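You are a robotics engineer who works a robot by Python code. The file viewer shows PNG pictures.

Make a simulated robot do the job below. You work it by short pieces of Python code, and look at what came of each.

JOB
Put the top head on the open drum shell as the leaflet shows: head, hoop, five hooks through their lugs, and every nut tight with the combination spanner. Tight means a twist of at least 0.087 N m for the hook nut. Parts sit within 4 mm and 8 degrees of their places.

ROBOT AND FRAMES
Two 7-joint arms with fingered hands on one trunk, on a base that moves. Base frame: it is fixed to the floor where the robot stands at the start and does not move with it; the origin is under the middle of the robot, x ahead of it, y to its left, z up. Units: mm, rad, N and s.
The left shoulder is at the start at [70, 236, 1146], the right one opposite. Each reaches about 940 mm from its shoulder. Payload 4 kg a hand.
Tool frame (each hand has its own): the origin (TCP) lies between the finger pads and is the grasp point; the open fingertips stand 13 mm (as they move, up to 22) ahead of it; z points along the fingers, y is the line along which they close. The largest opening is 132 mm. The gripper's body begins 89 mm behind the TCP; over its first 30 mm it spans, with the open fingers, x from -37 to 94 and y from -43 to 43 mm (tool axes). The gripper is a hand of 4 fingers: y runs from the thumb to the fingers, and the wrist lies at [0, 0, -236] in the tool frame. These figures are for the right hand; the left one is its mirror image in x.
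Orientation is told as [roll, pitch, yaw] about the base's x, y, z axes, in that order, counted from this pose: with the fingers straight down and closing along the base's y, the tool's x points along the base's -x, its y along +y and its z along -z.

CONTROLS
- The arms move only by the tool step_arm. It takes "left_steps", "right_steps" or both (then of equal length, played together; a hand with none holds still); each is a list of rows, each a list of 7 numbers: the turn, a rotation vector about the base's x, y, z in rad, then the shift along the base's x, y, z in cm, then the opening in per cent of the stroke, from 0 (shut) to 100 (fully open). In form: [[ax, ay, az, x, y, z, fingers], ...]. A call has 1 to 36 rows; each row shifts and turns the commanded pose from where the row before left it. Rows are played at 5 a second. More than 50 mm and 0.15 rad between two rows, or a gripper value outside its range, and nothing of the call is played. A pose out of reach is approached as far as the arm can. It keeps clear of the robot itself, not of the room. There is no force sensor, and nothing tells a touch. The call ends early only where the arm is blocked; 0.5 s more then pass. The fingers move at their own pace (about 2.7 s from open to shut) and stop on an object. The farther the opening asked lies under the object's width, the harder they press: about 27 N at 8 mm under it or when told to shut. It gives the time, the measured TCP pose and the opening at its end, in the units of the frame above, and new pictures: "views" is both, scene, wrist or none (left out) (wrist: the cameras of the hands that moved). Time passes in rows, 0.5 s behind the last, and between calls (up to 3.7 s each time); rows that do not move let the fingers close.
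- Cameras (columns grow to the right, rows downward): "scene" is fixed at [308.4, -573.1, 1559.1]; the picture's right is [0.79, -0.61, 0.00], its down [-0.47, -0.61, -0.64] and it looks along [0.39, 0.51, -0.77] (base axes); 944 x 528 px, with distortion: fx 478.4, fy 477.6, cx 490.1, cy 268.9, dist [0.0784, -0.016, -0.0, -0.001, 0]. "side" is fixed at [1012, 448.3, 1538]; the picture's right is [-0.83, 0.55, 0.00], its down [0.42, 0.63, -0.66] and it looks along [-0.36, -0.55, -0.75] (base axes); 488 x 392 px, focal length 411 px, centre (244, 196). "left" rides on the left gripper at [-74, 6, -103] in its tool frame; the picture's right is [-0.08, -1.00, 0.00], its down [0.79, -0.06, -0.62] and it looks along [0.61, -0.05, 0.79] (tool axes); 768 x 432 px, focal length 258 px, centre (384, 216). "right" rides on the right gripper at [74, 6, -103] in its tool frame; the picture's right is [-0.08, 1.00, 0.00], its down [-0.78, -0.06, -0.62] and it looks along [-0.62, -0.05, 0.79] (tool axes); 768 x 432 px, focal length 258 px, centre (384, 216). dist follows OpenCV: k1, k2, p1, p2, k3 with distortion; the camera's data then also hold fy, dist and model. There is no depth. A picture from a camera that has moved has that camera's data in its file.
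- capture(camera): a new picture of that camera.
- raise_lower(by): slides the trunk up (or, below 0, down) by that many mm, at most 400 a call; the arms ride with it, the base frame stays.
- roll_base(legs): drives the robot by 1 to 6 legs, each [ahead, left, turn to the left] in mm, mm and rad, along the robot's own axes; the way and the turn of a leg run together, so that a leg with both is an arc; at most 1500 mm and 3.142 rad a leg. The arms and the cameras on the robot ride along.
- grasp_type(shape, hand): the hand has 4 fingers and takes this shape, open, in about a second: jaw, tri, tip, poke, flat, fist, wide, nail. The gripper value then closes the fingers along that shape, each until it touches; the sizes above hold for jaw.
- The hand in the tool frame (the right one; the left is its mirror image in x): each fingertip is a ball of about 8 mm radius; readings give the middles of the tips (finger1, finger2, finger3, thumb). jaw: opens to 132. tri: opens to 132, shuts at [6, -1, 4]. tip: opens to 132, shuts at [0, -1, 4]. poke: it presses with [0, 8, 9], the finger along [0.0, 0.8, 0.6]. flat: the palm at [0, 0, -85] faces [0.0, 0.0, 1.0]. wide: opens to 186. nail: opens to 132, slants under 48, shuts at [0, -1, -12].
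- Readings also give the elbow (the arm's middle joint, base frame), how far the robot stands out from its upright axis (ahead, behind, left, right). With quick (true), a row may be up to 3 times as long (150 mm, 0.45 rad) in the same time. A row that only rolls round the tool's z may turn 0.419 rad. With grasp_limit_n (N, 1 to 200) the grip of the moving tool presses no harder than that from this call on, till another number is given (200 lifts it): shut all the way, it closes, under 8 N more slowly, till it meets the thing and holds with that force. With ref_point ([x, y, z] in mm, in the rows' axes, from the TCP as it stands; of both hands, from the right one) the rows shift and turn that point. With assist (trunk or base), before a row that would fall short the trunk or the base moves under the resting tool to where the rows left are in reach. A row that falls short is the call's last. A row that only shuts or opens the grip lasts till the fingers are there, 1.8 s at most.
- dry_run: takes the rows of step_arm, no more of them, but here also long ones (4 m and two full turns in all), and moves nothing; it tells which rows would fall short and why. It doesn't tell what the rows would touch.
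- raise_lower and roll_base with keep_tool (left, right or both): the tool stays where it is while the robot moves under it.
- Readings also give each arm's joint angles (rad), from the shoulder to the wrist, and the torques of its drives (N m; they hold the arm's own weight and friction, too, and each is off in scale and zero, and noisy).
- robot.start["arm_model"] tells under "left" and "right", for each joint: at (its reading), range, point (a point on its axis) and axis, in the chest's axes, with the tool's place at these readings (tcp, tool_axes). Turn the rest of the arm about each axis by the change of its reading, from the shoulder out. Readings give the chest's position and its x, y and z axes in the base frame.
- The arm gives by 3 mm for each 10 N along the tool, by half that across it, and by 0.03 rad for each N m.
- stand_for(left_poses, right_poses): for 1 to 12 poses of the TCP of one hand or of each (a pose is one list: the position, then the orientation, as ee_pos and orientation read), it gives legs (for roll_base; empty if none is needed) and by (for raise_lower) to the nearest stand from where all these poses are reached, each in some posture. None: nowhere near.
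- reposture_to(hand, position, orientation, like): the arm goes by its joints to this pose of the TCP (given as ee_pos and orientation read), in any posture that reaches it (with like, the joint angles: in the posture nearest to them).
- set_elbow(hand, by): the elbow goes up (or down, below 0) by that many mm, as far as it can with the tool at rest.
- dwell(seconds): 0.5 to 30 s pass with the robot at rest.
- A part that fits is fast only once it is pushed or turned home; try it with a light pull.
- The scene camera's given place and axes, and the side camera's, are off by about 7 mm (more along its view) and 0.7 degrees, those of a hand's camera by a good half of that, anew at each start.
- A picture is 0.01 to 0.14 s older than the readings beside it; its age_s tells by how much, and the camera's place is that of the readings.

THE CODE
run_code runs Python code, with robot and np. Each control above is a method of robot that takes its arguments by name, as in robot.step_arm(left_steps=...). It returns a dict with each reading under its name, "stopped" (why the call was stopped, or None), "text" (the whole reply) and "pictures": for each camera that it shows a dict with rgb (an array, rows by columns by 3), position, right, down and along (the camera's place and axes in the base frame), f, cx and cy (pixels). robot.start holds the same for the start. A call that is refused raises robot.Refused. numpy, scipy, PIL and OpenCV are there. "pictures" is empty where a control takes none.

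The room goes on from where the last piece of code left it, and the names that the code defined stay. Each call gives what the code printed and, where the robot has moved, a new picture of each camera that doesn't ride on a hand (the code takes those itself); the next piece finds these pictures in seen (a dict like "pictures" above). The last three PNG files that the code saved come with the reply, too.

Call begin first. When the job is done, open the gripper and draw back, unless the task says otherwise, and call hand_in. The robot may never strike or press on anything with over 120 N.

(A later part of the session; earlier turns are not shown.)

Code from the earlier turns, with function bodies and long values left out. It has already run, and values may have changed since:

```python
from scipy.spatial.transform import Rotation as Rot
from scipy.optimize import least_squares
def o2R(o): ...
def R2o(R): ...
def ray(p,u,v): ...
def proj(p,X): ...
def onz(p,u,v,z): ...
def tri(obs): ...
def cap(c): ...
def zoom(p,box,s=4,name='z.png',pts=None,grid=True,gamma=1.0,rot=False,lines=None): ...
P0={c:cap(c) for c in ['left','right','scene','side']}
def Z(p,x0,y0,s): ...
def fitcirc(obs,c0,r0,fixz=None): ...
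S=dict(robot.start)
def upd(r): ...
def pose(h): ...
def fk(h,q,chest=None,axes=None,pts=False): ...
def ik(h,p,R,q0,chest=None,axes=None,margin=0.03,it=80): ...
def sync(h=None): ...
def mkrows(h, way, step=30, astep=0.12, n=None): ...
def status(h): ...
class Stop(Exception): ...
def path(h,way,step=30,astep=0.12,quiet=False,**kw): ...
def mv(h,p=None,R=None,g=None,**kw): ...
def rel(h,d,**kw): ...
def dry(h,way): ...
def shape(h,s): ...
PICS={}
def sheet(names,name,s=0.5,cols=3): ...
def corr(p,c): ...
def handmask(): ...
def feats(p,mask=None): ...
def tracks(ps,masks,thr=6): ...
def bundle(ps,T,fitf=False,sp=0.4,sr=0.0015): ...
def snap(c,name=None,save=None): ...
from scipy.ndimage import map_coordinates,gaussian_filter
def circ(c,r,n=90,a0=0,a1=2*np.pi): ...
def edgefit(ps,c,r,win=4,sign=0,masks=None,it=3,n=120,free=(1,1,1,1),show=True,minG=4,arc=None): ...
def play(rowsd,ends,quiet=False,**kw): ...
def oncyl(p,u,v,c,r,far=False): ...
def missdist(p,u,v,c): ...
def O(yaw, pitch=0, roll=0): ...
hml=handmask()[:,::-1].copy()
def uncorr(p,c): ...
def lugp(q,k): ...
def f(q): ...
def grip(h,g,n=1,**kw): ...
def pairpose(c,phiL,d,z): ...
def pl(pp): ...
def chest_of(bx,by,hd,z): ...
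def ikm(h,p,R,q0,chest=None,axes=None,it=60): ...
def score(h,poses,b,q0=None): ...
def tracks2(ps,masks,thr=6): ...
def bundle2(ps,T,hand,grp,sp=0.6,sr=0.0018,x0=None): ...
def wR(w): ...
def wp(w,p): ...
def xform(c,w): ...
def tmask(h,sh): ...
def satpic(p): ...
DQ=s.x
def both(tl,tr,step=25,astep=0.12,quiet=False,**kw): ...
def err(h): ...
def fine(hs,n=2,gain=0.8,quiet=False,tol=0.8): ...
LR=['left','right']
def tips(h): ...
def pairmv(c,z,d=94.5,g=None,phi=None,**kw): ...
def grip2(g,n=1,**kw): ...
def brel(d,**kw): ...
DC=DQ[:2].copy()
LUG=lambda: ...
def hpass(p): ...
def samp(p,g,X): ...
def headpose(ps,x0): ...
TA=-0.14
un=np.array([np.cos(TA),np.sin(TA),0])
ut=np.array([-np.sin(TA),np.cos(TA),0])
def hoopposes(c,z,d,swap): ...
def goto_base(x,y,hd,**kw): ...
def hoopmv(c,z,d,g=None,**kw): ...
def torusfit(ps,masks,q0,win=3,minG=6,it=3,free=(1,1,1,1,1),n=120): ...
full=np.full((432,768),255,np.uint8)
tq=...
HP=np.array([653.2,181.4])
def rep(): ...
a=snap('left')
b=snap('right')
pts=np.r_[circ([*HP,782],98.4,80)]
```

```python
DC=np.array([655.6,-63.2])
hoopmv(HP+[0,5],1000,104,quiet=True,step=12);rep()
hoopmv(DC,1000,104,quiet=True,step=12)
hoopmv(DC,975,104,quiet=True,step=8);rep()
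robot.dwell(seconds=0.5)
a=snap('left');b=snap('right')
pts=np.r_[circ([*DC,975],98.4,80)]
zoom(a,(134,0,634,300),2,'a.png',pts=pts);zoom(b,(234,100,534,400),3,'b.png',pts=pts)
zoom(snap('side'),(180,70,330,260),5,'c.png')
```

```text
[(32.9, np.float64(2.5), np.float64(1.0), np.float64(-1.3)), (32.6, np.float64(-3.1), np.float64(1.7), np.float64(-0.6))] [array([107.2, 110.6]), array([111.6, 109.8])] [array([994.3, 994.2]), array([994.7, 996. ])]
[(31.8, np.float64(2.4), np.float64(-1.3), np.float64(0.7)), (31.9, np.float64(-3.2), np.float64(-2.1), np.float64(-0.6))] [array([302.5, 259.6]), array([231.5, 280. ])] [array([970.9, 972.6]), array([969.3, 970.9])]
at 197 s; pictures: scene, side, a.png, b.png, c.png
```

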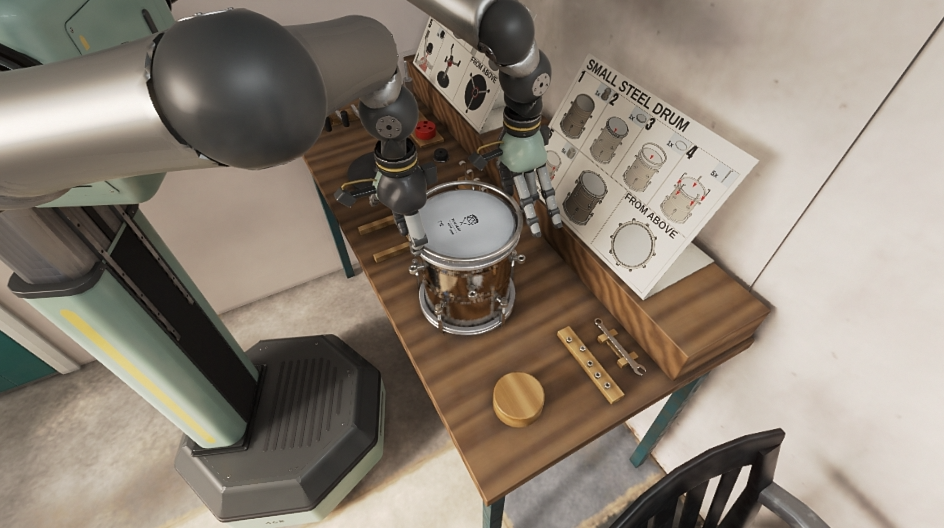

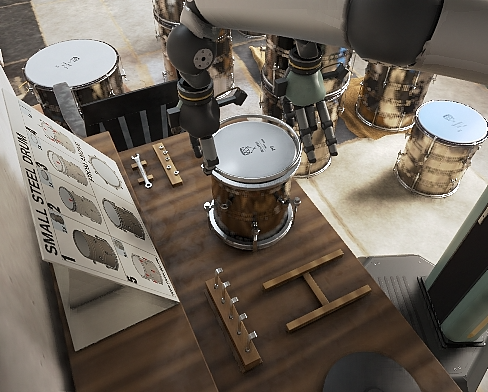

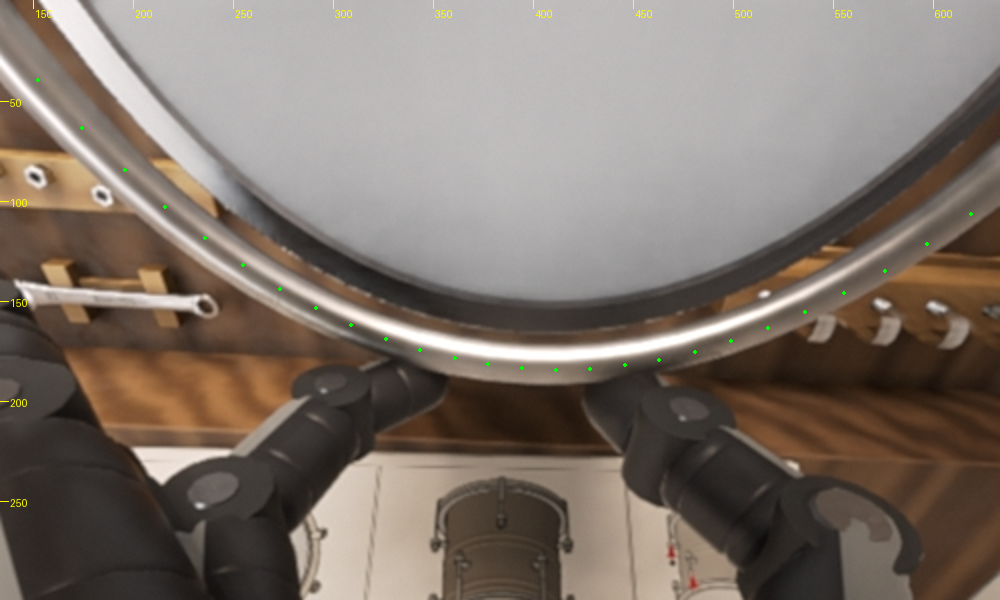

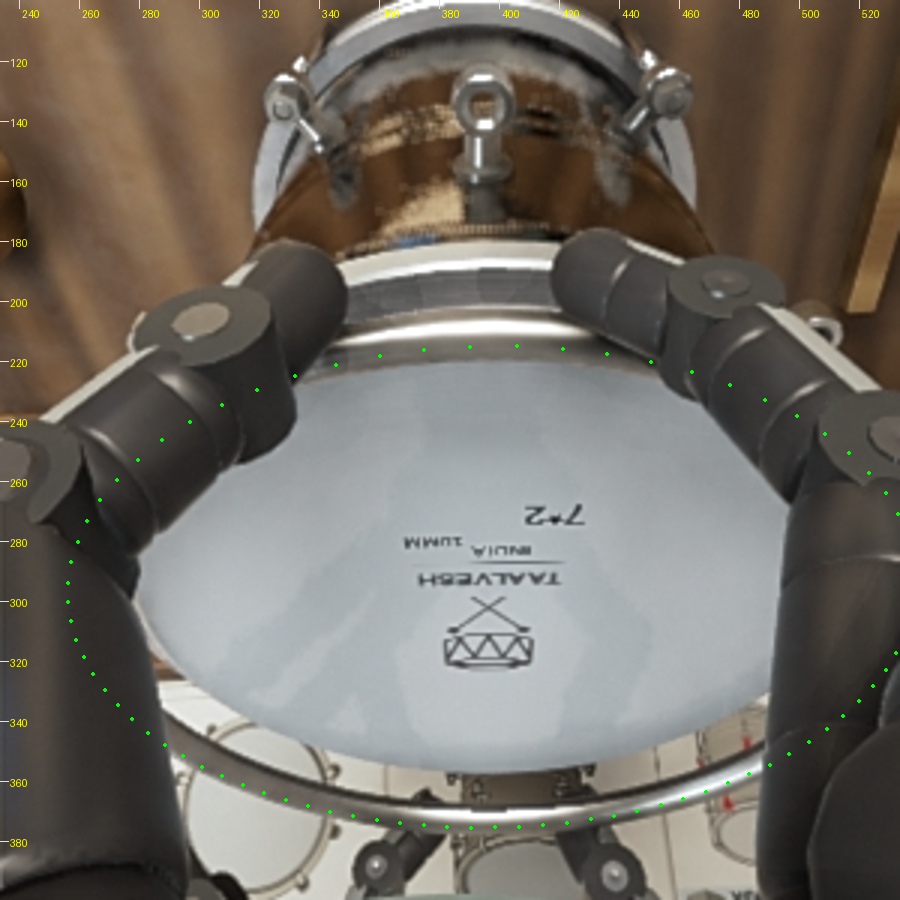

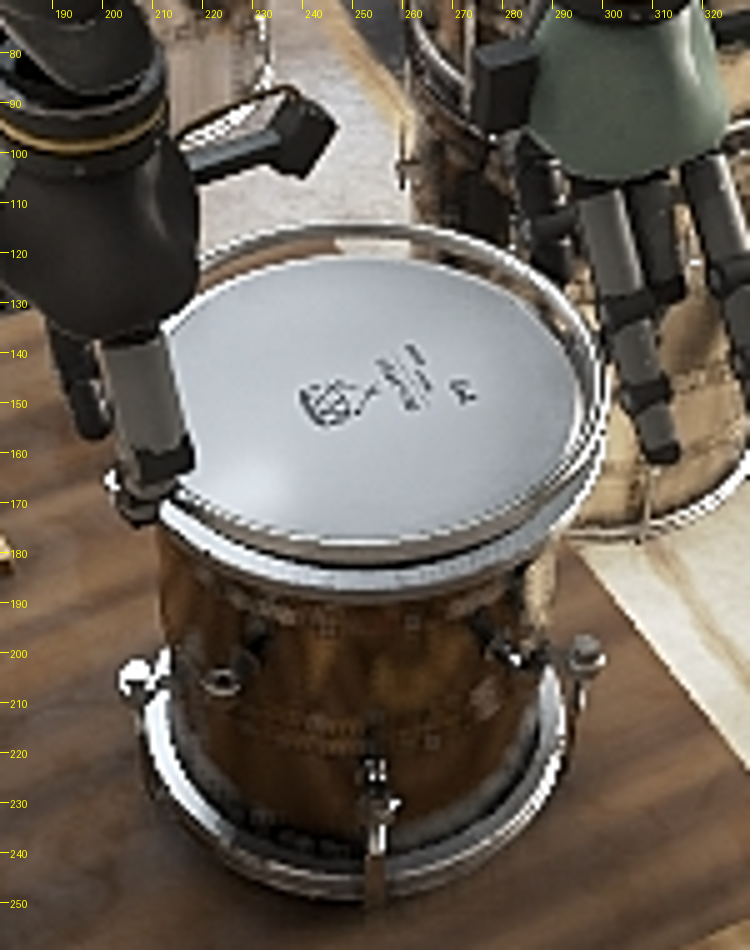

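```python
c=DC+[1.0,1.3]
for z in[966,961,958.5,956.5]:
    hoopmv(c,z,104,quiet=True,step=3);rep()
a=snap('left');b=snap('right')
pts=np.r_[circ([*DC,957.5],98.4,80)]
zoom(a,(134,0,634,300),2,'a.png',pts=pts);zoom(b,(234,100,534,400),3,'b.png',pts=pts)
```

```text
[(32.4, np.float64(2.0), np.float64(-1.6), np.float64(-1.1)), (31.9, np.float64(-3.6), np.float64(-2.3), np.float64(-1.6))] [array([301.7, 259.5]), array([230.3, 278.8])] [array([960.1, 961. ]), array([959.3, 960.9])]
[(32.0, np.float64(-0.8), np.float64(-0.8), np.float64(0.4)), (31.8, np.float64(-2.8), np.float64(-2.2), np.float64(0.2))] [array([299.7, 258.2]), array([230.4, 278.5])] [array([956.6, 956.9]), array([955.8, 957.7])]
[(30.5, np.float64(-1.2), np.float64(-1.3), np.float64(1.7)), (31.9, np.float64(-1.8), np.float64(-1.6), np.float64(1.0))] [array([300.3, 257. ]), array([229.5, 277.6])] [array([954.8, 956.1]), array([954.1, 956. ])]
[(34.2, np.float64(1.1), np.float64(-2.5), np.float64(1.5)), (32.1, np.float64(-2.7), np.float64(-0.7), np.float64(0.3))] [array([303.1, 259.7]), array([228.9, 277. ])] [array([952.9, 954.7]), array([951.4, 953.3])]
at 200 s; pictures: scene, side, a.png, b.png
```

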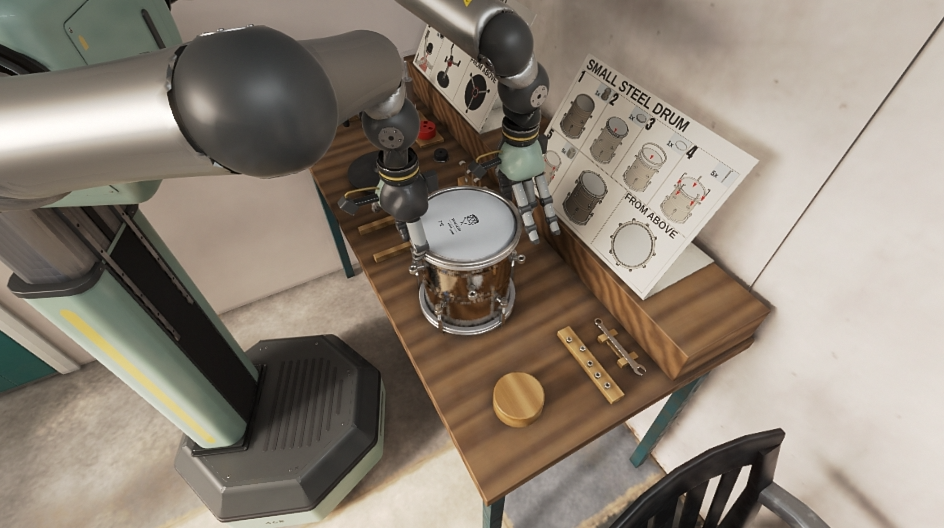

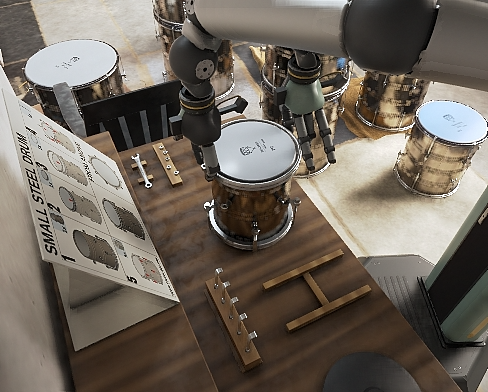

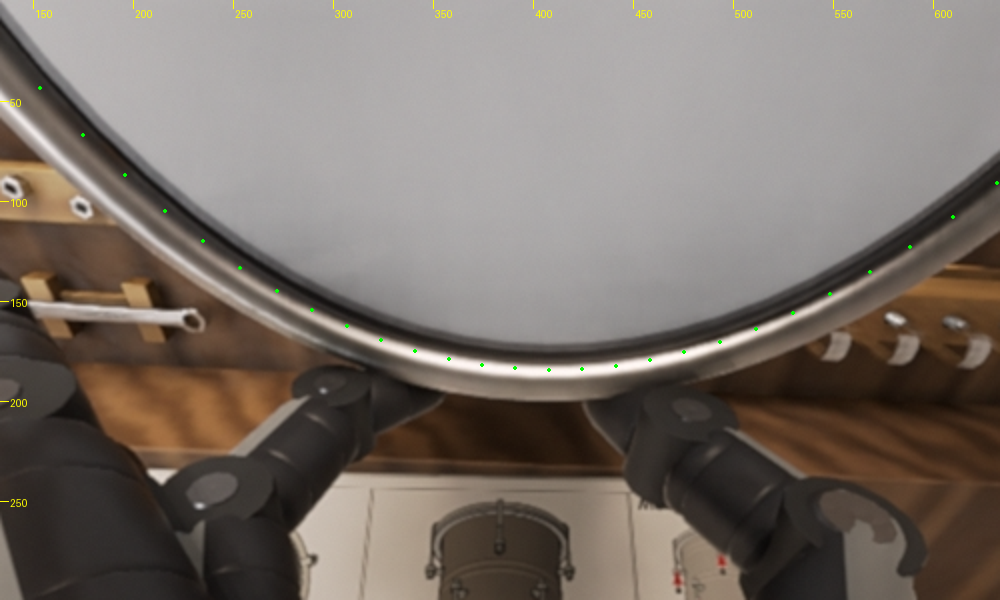

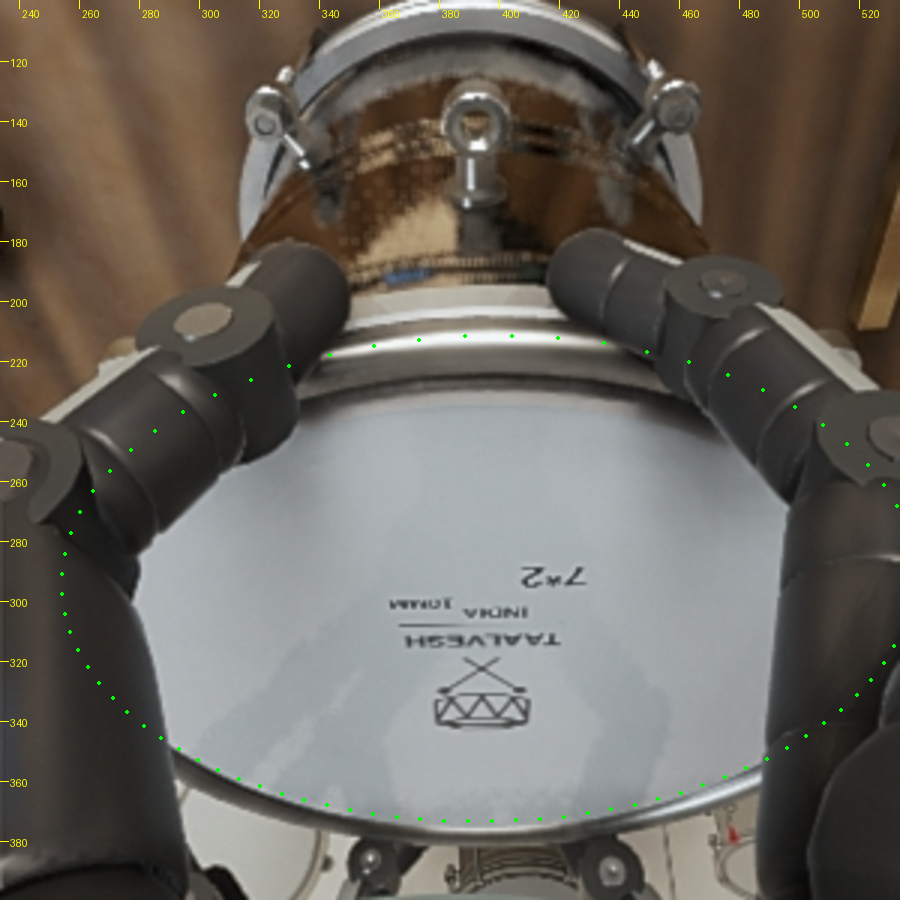

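```python
hoopmv(c,956.5,120,quiet=True,step=4)
hoopmv(c,1010,135,60,quiet=True)
robot.dwell(seconds=1)
a=snap('left');b=snap('right','ho_r')
pts=np.r_[circ([*DC,957.5],98.4,80)]
zoom(b,(234,60,534,360),3.5,'b.png',pts=pts)
print(dry('right',[([480,-35,1000],O(TA,0)),(np.r_[DC,915]-175*un,Rot.from_rotvec(-0.55*ut).as_matrix()@O(TA))]))
zoom(snap('side'),(190,100,320,220),7,'c.png')
zoom(snap('scene'),(390,170,540,300),6,'a.png')
```

```text
right hand would fall short: row 2 (row 2: joint 4, 5 at its end (1 is at the shoulder); short by 29.0 mm and 0.192 rad; the last pose is in reach with the trunk moved by 50.0 mm; with assist the robot looks for a place from which the rows are in reach)
right fingertips at the last pose, as now bent (base frame): [[470.0, 68.0, 914.0], [491.0, 9.0, 911.0], [509.0, 61.0, 937.0], [477.0, -87.0, 911.0]]
at 205 s; pictures: scene, side, b.png, c.png, a.png
```

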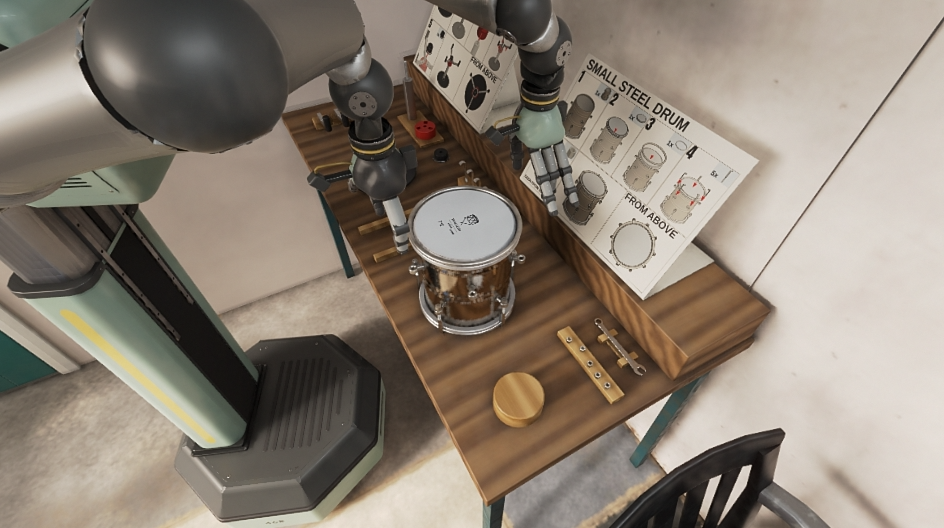

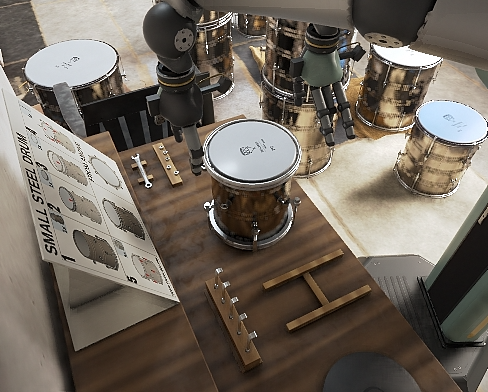

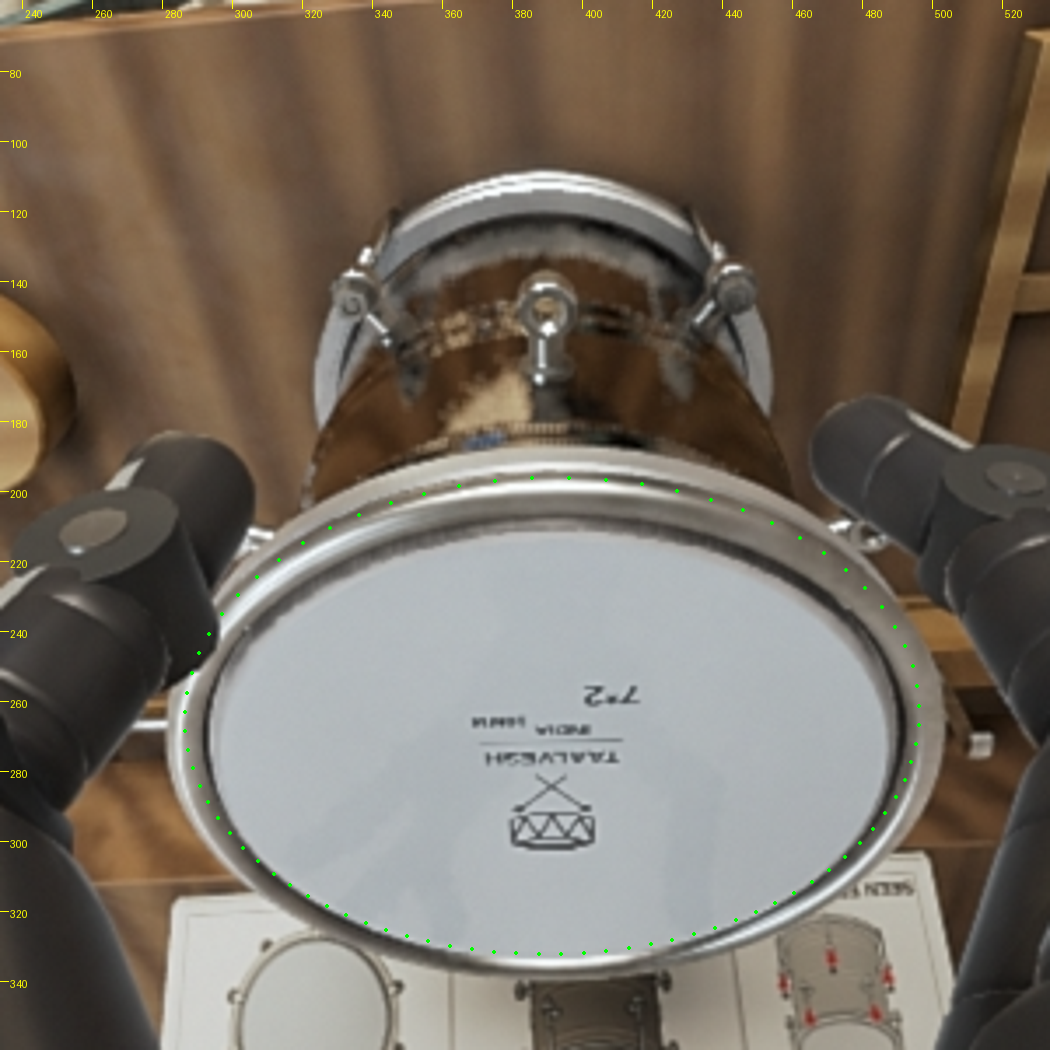

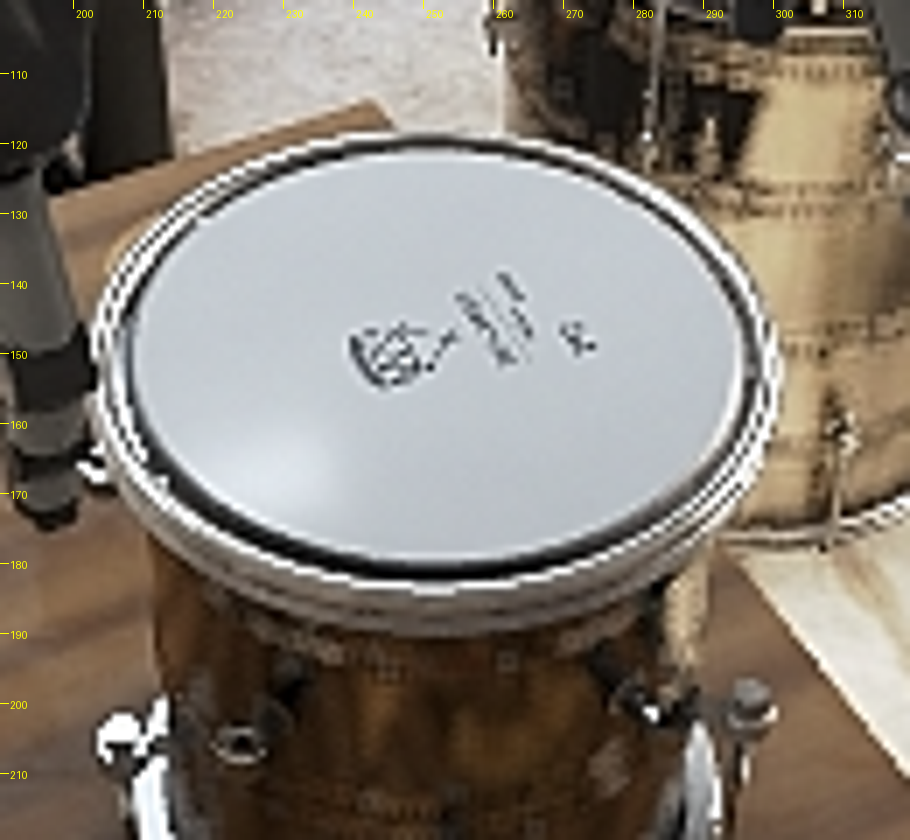

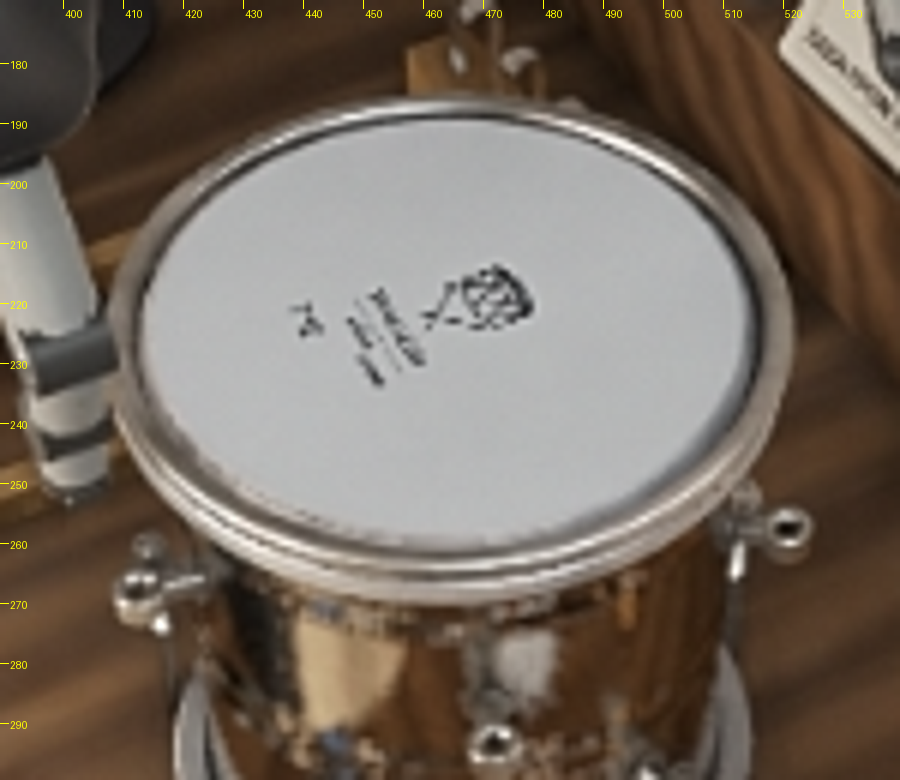

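```python
def rad(a):return np.array([np.cos(a),np.sin(a),0.])
def tan_(a):return np.array([-np.sin(a),np.cos(a),0.])
def RH(h,a,tilt=0,camout=True):
    # hand standing at azimuth a outside a point, leaning outward by tilt; camera on the outer side (camout) or inner/upper side
    yaw=a+(np.pi if (h=='right')==camout else 0)
    return Rot.from_rotvec(tilt*tan_(a)).as_matrix()@O(yaw)
a_=np.radians(222)
way=[(np.r_[DC,1020]+190*rad(np.radians(200)),RH('right',np.radians(200),0.1)),(np.r_[DC,925]+160*rad(a_),RH('right',a_,0.65))]
print(dry('right',way)[:200])
path('right',way);robot.dwell(seconds=0.5)
b=snap('right','ho_s','b.png')
pts=np.r_[circ([*DC,957.5],102.6,80),circ([*DC,946.6],101,80)]
zoom(b,(254,170,514,330),4.5,'a.png',pts=pts)
```

```text
every row is in reach
right fingertips at the last pose, as now bent (base frame): [[447.0, -110.0, 921.0], [506.0, -132.0, 921.0], [476.0, -86.0, 948.0], [570.0, -204.0, 921.0]]
right p=[ 533.2 -169.7  924. ] o=[ 0.001 -0.648  0.733] w=78.9 err=[-3.5  0.6 -1. ] aerr=[-0.001  0.002  0.001] q=[ 1.78  1.16 -2.16  2.02 -0.59  0.19 -0.43]
at 208 s; pictures: scene, side, b.png, a.png
```

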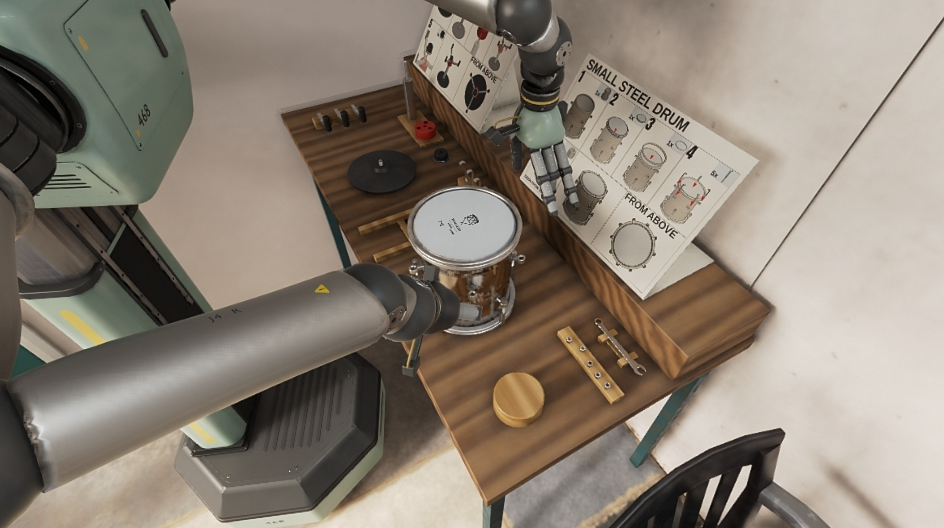

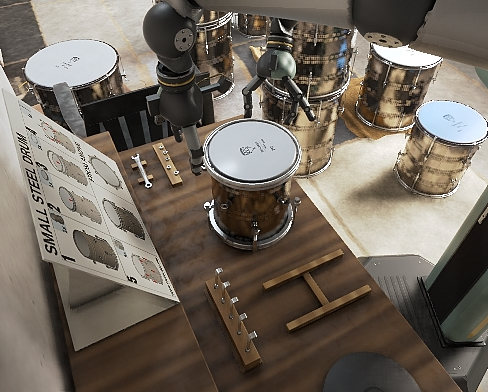

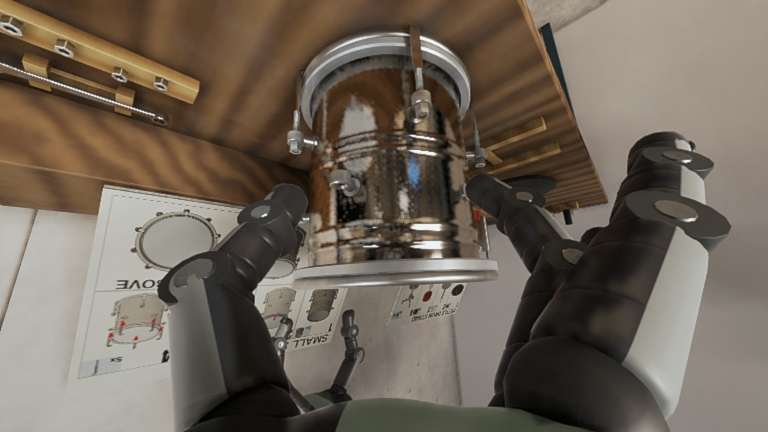

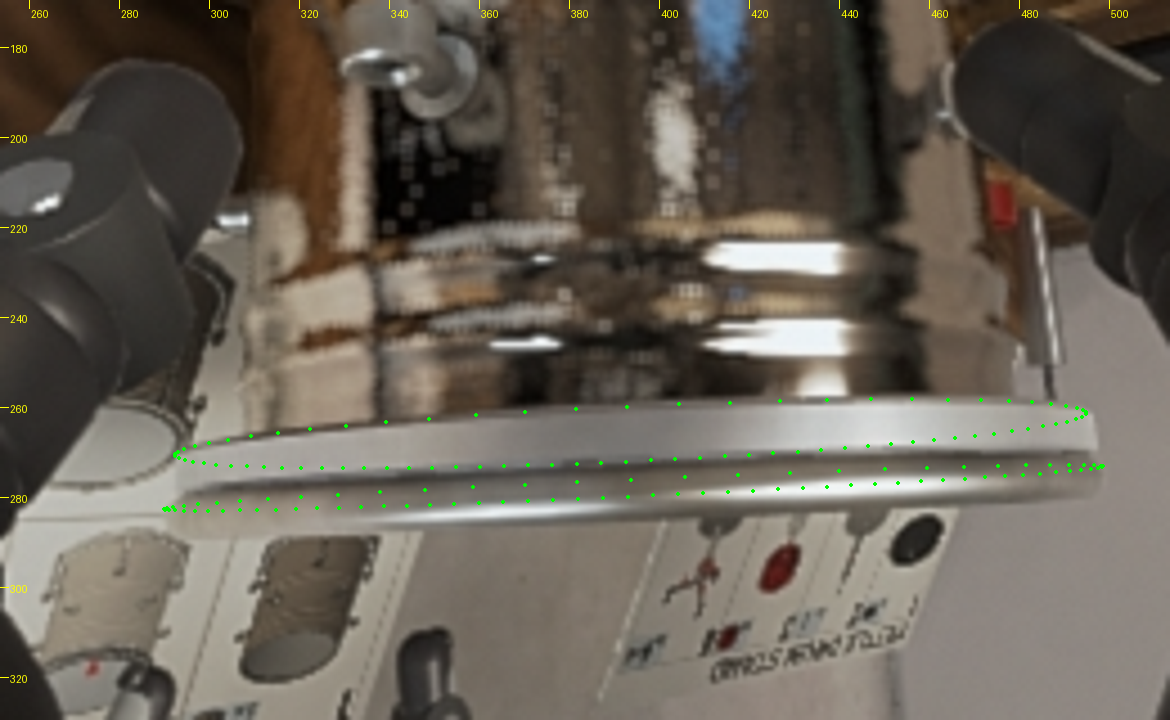

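```python
path('right',[(np.r_[DC,960]+210*rad(a_),None),(np.r_[DC,1040]+220*rad(a_),RH('right',a_,0.1))],quiet=True)
path('left',[([790,-60,1040],None),([790,200,1000],None)],quiet=True)
HK5=np.array([838,218,836.])
a2=np.radians(95)
path('left',[(HK5+[0,20,100],RH('left',a2,0.2)),(HK5+[0,18,25],RH('left',a2,0.45))]);robot.dwell(seconds=0.5)
a=snap('left','k1');zoom(a,(284,60,484,260),5,'a.png',gamma=0.8)
a2=np.radians(130)
mv('left',HK5+[-15,0,25],RH('left',a2,0.45));robot.dwell(seconds=0.5)
a=snap('left','k2');zoom(a,(264,60,484,280),5,'b.png',gamma=0.8)
```

```text
left p=[838.4 234.9 861.4] o=[0.002 0.447 1.657] w=77.5 err=[ 0.4 -1.1  0.4] aerr=[ 0.003  0.002 -0.002] q=[ 1.67  1.13 -2.12  1.78 -0.68  0.08 -0.31]
left p=[822.6 218.9 862.4] o=[0.006 0.451 2.274] w=77.5 err=[-0.4  0.9  1.4] aerr=[-0.004  0.003  0.002] q=[ 1.59  1.1  -2.04  1.98 -0.73 -0.37  0.4 ]
at 219 s; pictures: scene, side, a.png, b.png
```

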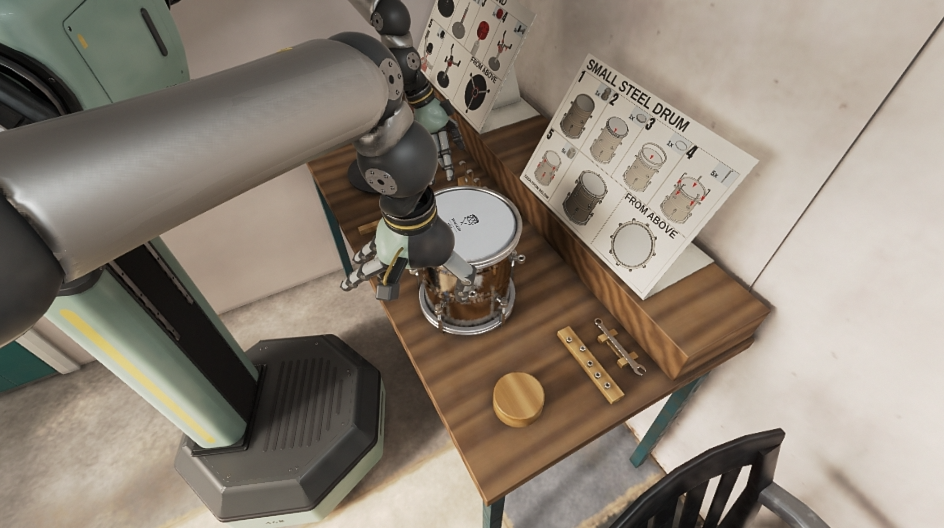

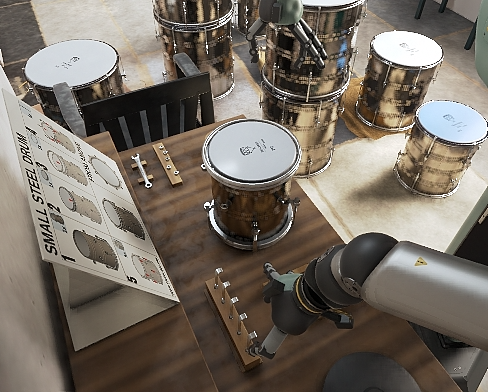

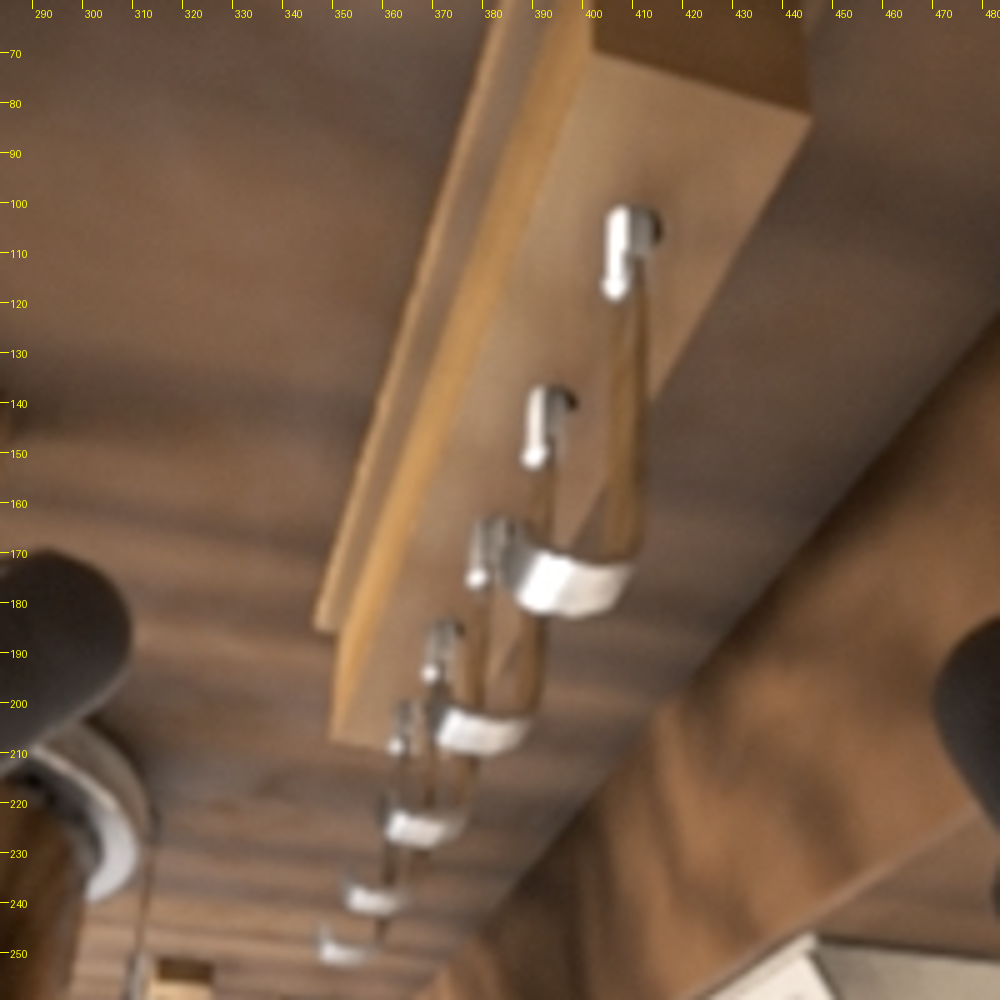

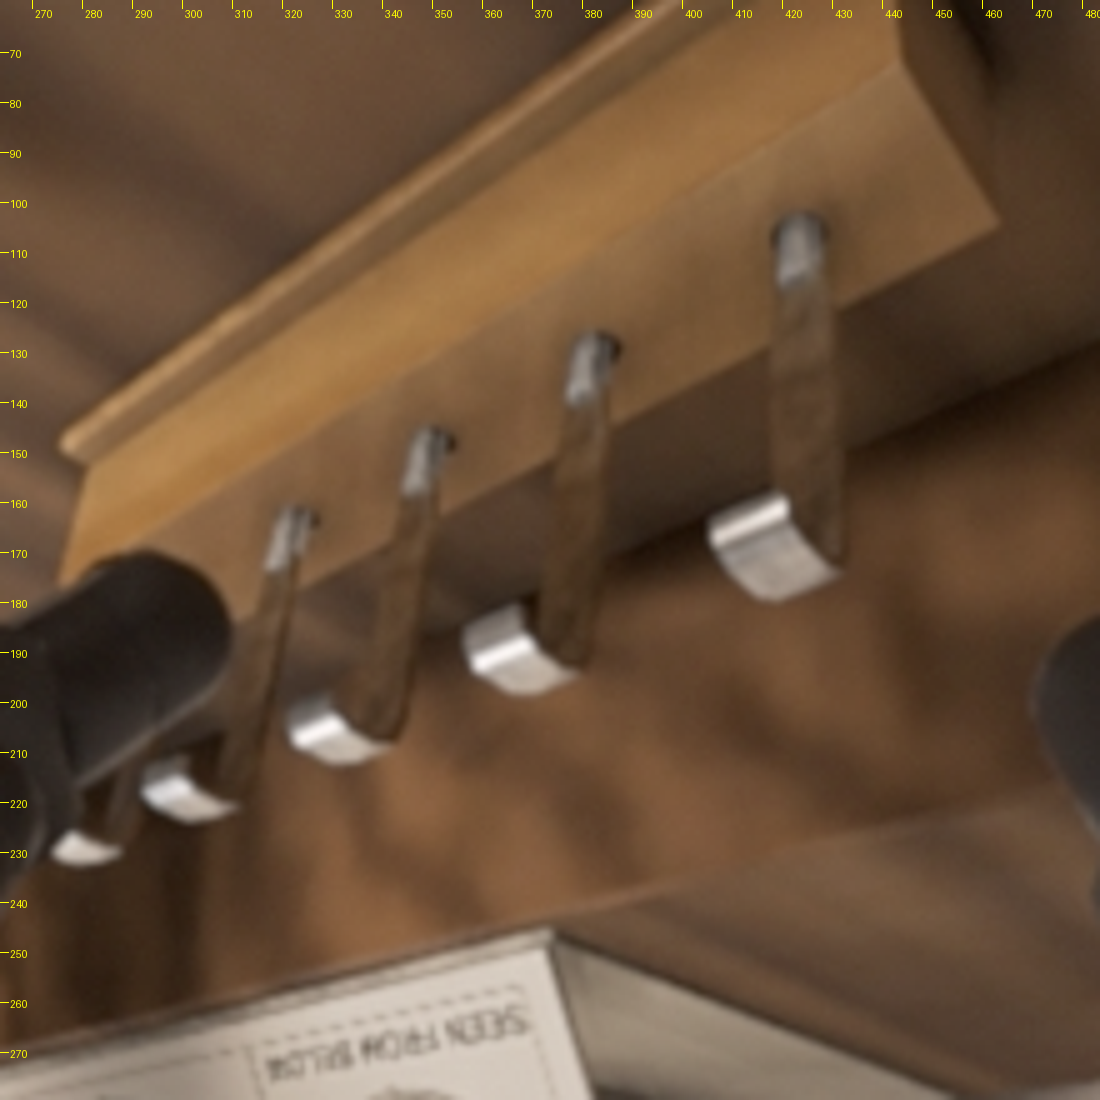

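```python
a2=np.radians(82)
path('left',[(HK5+[0,20,40],RH('left',a2,0.45),45),(HK5+[-8,24,2],RH('left',a2,0.7))],step=15);robot.dwell(seconds=0.5)
a=snap('left','k3');zoom(a,(334,90,444,260),7,'a.png',gamma=0.8)
mv('left',HK5+[0,20,70],RH('left',a2,0.3),quiet=True)
```

```text
left p=[829.5 242.3 837. ] o=[-0.001  0.703  1.428] w=59.2 err=[-0.5  0.3 -1. ] aerr=[-0.003 -0.    -0.003] q=[ 1.51  1.19 -2.12  1.65 -0.42  0.39 -0.64]
at 223 s; pictures: scene, side, a.png
```

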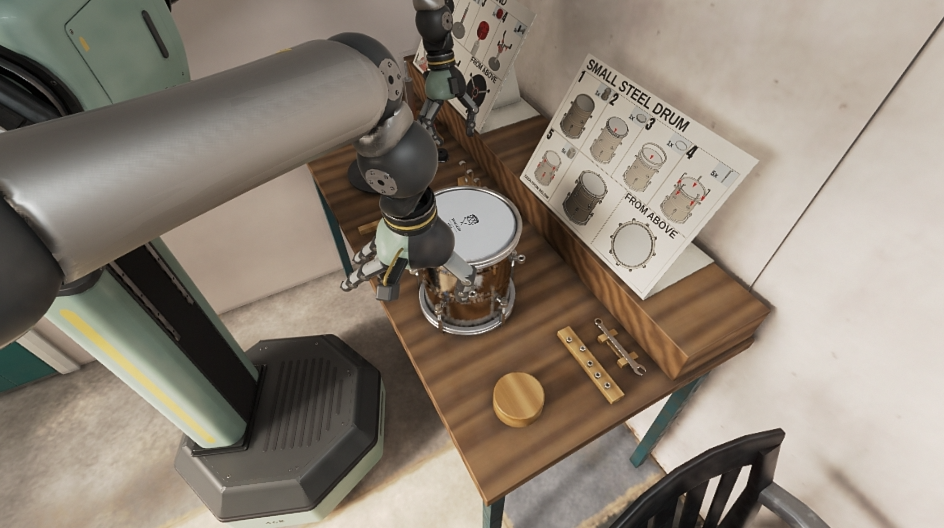

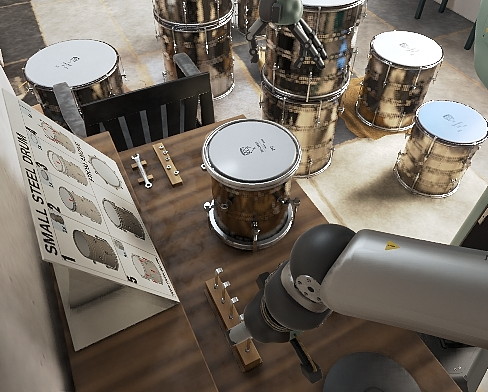

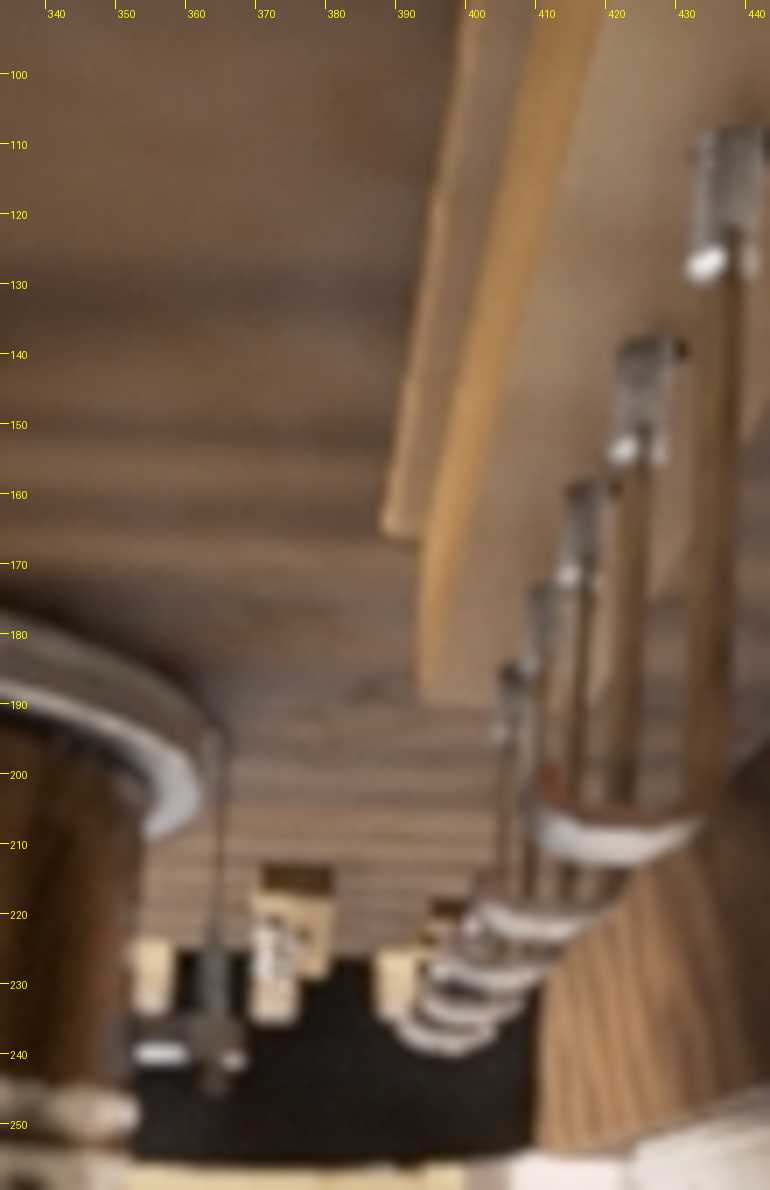

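```python
k1=Z(PICS['k1'],284,60,5);k2=Z(PICS['k2'],264,60,5);k3=Z(PICS['k3'],334,90,7);hl=Z(PICS['hp_l'],270,150,5)
def nt(X):return np.array([X@un,X@ut,X[2]])
HOLE={};TOP={}
for i,o in {5:[k1(635,228),k2(800,237),hl(910,361)],4:[k1(553,403),k2(597,351),hl(714,354)],3:[k1(500,535),k2(435,443),hl(519,345)],2:[k1(448,632),k2(300,522),hl(322,336)],1:[k1(412,712),hl(125,328)]}.items():
    HOLE[i],e=tri(o);print('hole',i,HOLE[i],nt(HOLE[i]),np.abs(e).max())
for i,o in {5:[k1(570,590),k2(780,565),hl(1020,575),k3(620,845)],4:[k1(485,733),k2(520,667),hl(755,568),k3(528,920)],3:[k1(424,828),k2(337,742),hl(502,558),k3(485,973)],2:[k1(377,898),k2(188,802),hl(245,550),k3(462,1010)],1:[k1(345,950),k2(87,850),k3(445,1038)]}.items():
    TOP[i],e=tri(o);print('top',i,TOP[i],nt(TOP[i]),np.abs(e).max())
def onplane(p,u,v,X0,n):
    o,d=ray(p,u,v);return o+d*((X0-o)@n)/(d@n)
for nm,uv in[('strap edge hi',(722,760)),('strap edge lo',(735,260)),('bend',(705,815)),('top',(625,830)),('lip',(545,765)),('lipbend',(538,812))]:print(nm,nt(onplane(*k3(*uv),TOP[5]+4.5*ut,ut)))
LA=lambda k:DQ[4]+k*2*np.pi/5
def wrap(a):return (a+np.pi)%(2*np.pi)-np.pi
res=[]
for bx in[215,260]:
  for by in[0,120,257]:
    for hd in[-0.54,-0.14]:
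      for z in[1270,1350]:
        out=[]
        for P_ in [TOP[1],TOP[5]]: out+=score('left',[(P_+[0,0,dz],O(TA)) for dz in[0,200]],(bx,by,hd,z),np.array([1.7,.5,-2.1,1.6,-1.,.1,-1.5]))
        for k in range(5):
            yaw=wrap(LA(k)-1.5)+1.5;q0=np.array([1.9,.5,-2.1,1.6,-1.1,.3,yaw-1.8])
            out+=score('left',[(lugp(DQ,k)+[0,0,dz],O(yaw)) for dz in[80]],(bx,by,hd,z),q0)
        res.append((min(m for m,j in out),(bx,by,hd,z),[(float(m),j) for m,j in out]))
res.sort(key=lambda r:-r[0])
for r in res[:5]:print(r)
```

```text
hole 5 [852.618 219.35  778.717] [813.667 336.181 778.717] 1.2
hole 4 [848.345 183.326 778.371] [814.462 299.913 778.371] 1.3
hole 3 [844.735 147.306 777.795] [815.915 263.741 777.795] 1.0
hole 2 [839.71  111.93  778.174] [815.876 228.011 778.174] 1.4
hole 1 [834.541  76.575 779.137] [815.69  192.28  779.137] 0.2
top 5 [843.635 221.207 839.529] [804.513 336.766 839.529] 2.3
top 4 [838.257 183.323 839.361] [804.474 298.502 839.361] 0.8
top 3 [833.527 147.826 839.36 ] [804.744 262.693 839.36 ] 1.2
top 2 [829.064 111.995 839.205] [805.324 226.59  839.205] 1.0
top 1 [825.025  85.009 840.732] [805.091 199.303 840.732] 1.5
strap edge hi [812.866 341.266 833.932]
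strap edge lo [813.748 341.266 791.061]
bend [811.556 341.266 838.421]
top [805.331 341.266 839.972]
lip [799.    341.266 835.16 ]
lipbend [798.549 341.266 838.937]
(np.float64(0.05), (215, 0, -0.14, 1350), [(0.43, 3), (0.32, 5), (0.42, 3), (0.27, 5), (0.36, 4), (0.05, 7), (0.31, 2), (0.38, 5), (0.36, 5)])
(np.float64(0.03), (260, 257, -0.54, 1270), [(0.42, 3), (0.32, 5), (0.4, 3), (0.24, 5), (0.27, 2), (0.03, 2), (0.07, 2), (0.36, 5), (0.41, 5)])
(np.float64(0.01), (215, 257, -0.54, 1270), [(0.39, 3), (0.29, 5), (0.4, 3), (0.23, 5), (0.33, 2), (0.04, 2), (0.01, 2), (0.34, 5), (0.39, 5)])
(np.float64(0.01), (260, 257, -0.54, 1350), [(0.43, 3), (0.34, 5), (0.45, 3), (0.28, 5), (0.25, 2), (0.01, 2), (0.03, 2), (0.35, 5), (0.39, 5)])
(np.float64(-0.0), (215, 0, -0.14, 1270), [(0.39, 3), (0.3, 5), (0.39, 3), (0.22, 5), (0.28, 4), (-0.0, 7), (0.32, 2), (0.37, 5), (0.35, 4)])
at 223 s; pictures: none, as the robot has not moved
```

```python
res=[]
for bx in[215,250]:
  for by in[-40,20,80]:
    for hd in[-0.05,0.1,0.25]:
      for z in[1350]:
        out=[]
        for P_ in [TOP[1],TOP[5]]: out+=score('left',[(P_+[0,0,dz],O(TA)) for dz in[0,200]],(bx,by,hd,z),np.array([1.7,.5,-2.1,1.6,-1.,.1,-1.5]))
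        for k in range(5):
            yaw=wrap(LA(k)-1.5)+1.5;q0=np.array([1.9,.5,-2.1,1.6,-1.1,.3,yaw-1.8])
            out+=score('left',[(lugp(DQ,k)+[0,0,dz],O(yaw)) for dz in[80]],(bx,by,hd,z),q0)
        res.append((min(m for m,j in out),(bx,by,hd,z),[(float(m),j) for m,j in out]))
res.sort(key=lambda r:-r[0])
for r in res[:4]:print(r)
CAMT={'right':(np.array([74,6,-103.]),np.array([[-0.08,1,0],[-0.78,-0.06,-0.62],[-0.62,-0.05,0.79]])),'left':(np.array([-74,6,-103.]),np.array([[-0.08,-1,0],[0.79,-0.06,-0.62],[0.61,-0.05,0.79]]))}
# exact mount from the start readings
for h in LR:
    p=P0[h];tp=np.array(robot.start[h+'_ee_pos']);tR=o2R(robot.start[h+'_orientation'])
    print(h,tR.T@(p['position']-tp),np.array([p['right'],p['down'],p['along']])@tR)
```

```text
(np.float64(0.11), (215, 20, -0.05, 1350), [(0.42, 3), (0.33, 5), (0.41, 3), (0.3, 5), (0.37, 2), (0.13, 7), (0.11, 2), (0.37, 5), (0.38, 5)])
(np.float64(0.1), (250, -40, 0.1, 1350), [(0.42, 3), (0.35, 5), (0.38, 3), (0.31, 5), (0.36, 4), (0.1, 7), (0.12, 2), (0.38, 5), (0.39, 5)])
(np.float64(0.09), (215, -40, -0.05, 1350), [(0.42, 3), (0.32, 5), (0.39, 3), (0.28, 5), (0.33, 4), (0.09, 7), (0.29, 2), (0.39, 5), (0.37, 5)])
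(np.float64(0.08), (215, -40, 0.1, 1350), [(0.39, 3), (0.33, 5), (0.34, 3), (0.31, 5), (0.39, 5), (0.13, 2), (0.08, 2), (0.39, 5), (0.38, 5)])
left [ -74.283    6.175 -102.798] [[-0.078 -0.997 -0.   ]
 [ 0.787 -0.061 -0.614]
 [ 0.612 -0.048  0.789]]
right [  73.003    6.778 -104.947] [[-0.078  0.997 -0.   ]
 [-0.784 -0.061 -0.617]
 [-0.615 -0.048  0.787]]
at 223 s; pictures: none, as the robot has not moved
```

```python
for h in LR:
    V=[];Ms=[]
    for n,p in PICS.items():
        if p.get('hand')==h and 'tp' in p:
            r_=p['raw'];V.append(p['tR'].T@(r_['position']-p['tp']));Ms.append(np.array([r_['right'],r_['down'],r_['along']])@p['tR'])
    V=np.array(V);print(h,len(V),np.median(V,0),V.std(0),np.median(Ms,0))
    r=robot.capture(camera=h);print(list(r.keys())[:8])
    r2=upd(robot.dwell(seconds=0.5));r=robot.capture(camera=h);p=r['pictures'][h];tp,tR=pose(h);print(tR.T@(p['position']-tp),np.array([p['right'],p['down'],p['along']])@tR)
print(status('left'),status('right'))
```

```text
left 19 [ -74.165    5.225 -103.103] [0.64  0.92  1.238] [[-0.077 -0.997 -0.   ]
 [ 0.785 -0.061 -0.617]
 [ 0.615 -0.048  0.787]]
['stopped', 'text', 'taken', 'pictures']
[ -73.789    5.591 -103.93 ] [[-0.077 -0.997 -0.   ]
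 [ 0.786 -0.061 -0.615]
 [ 0.614 -0.048  0.788]]
Traceback (most recent call last):
  File "code51", line 6, in <module>
    r_=p['raw'];V.append(p['tR'].T@(r_['position']-p['tp']));Ms.append(np.array([r_['right'],r_['down'],r_['along']])@p['tR'])
       ~^^^^^^^
KeyError: 'raw'
at 224 s; pictures: scene, side
```

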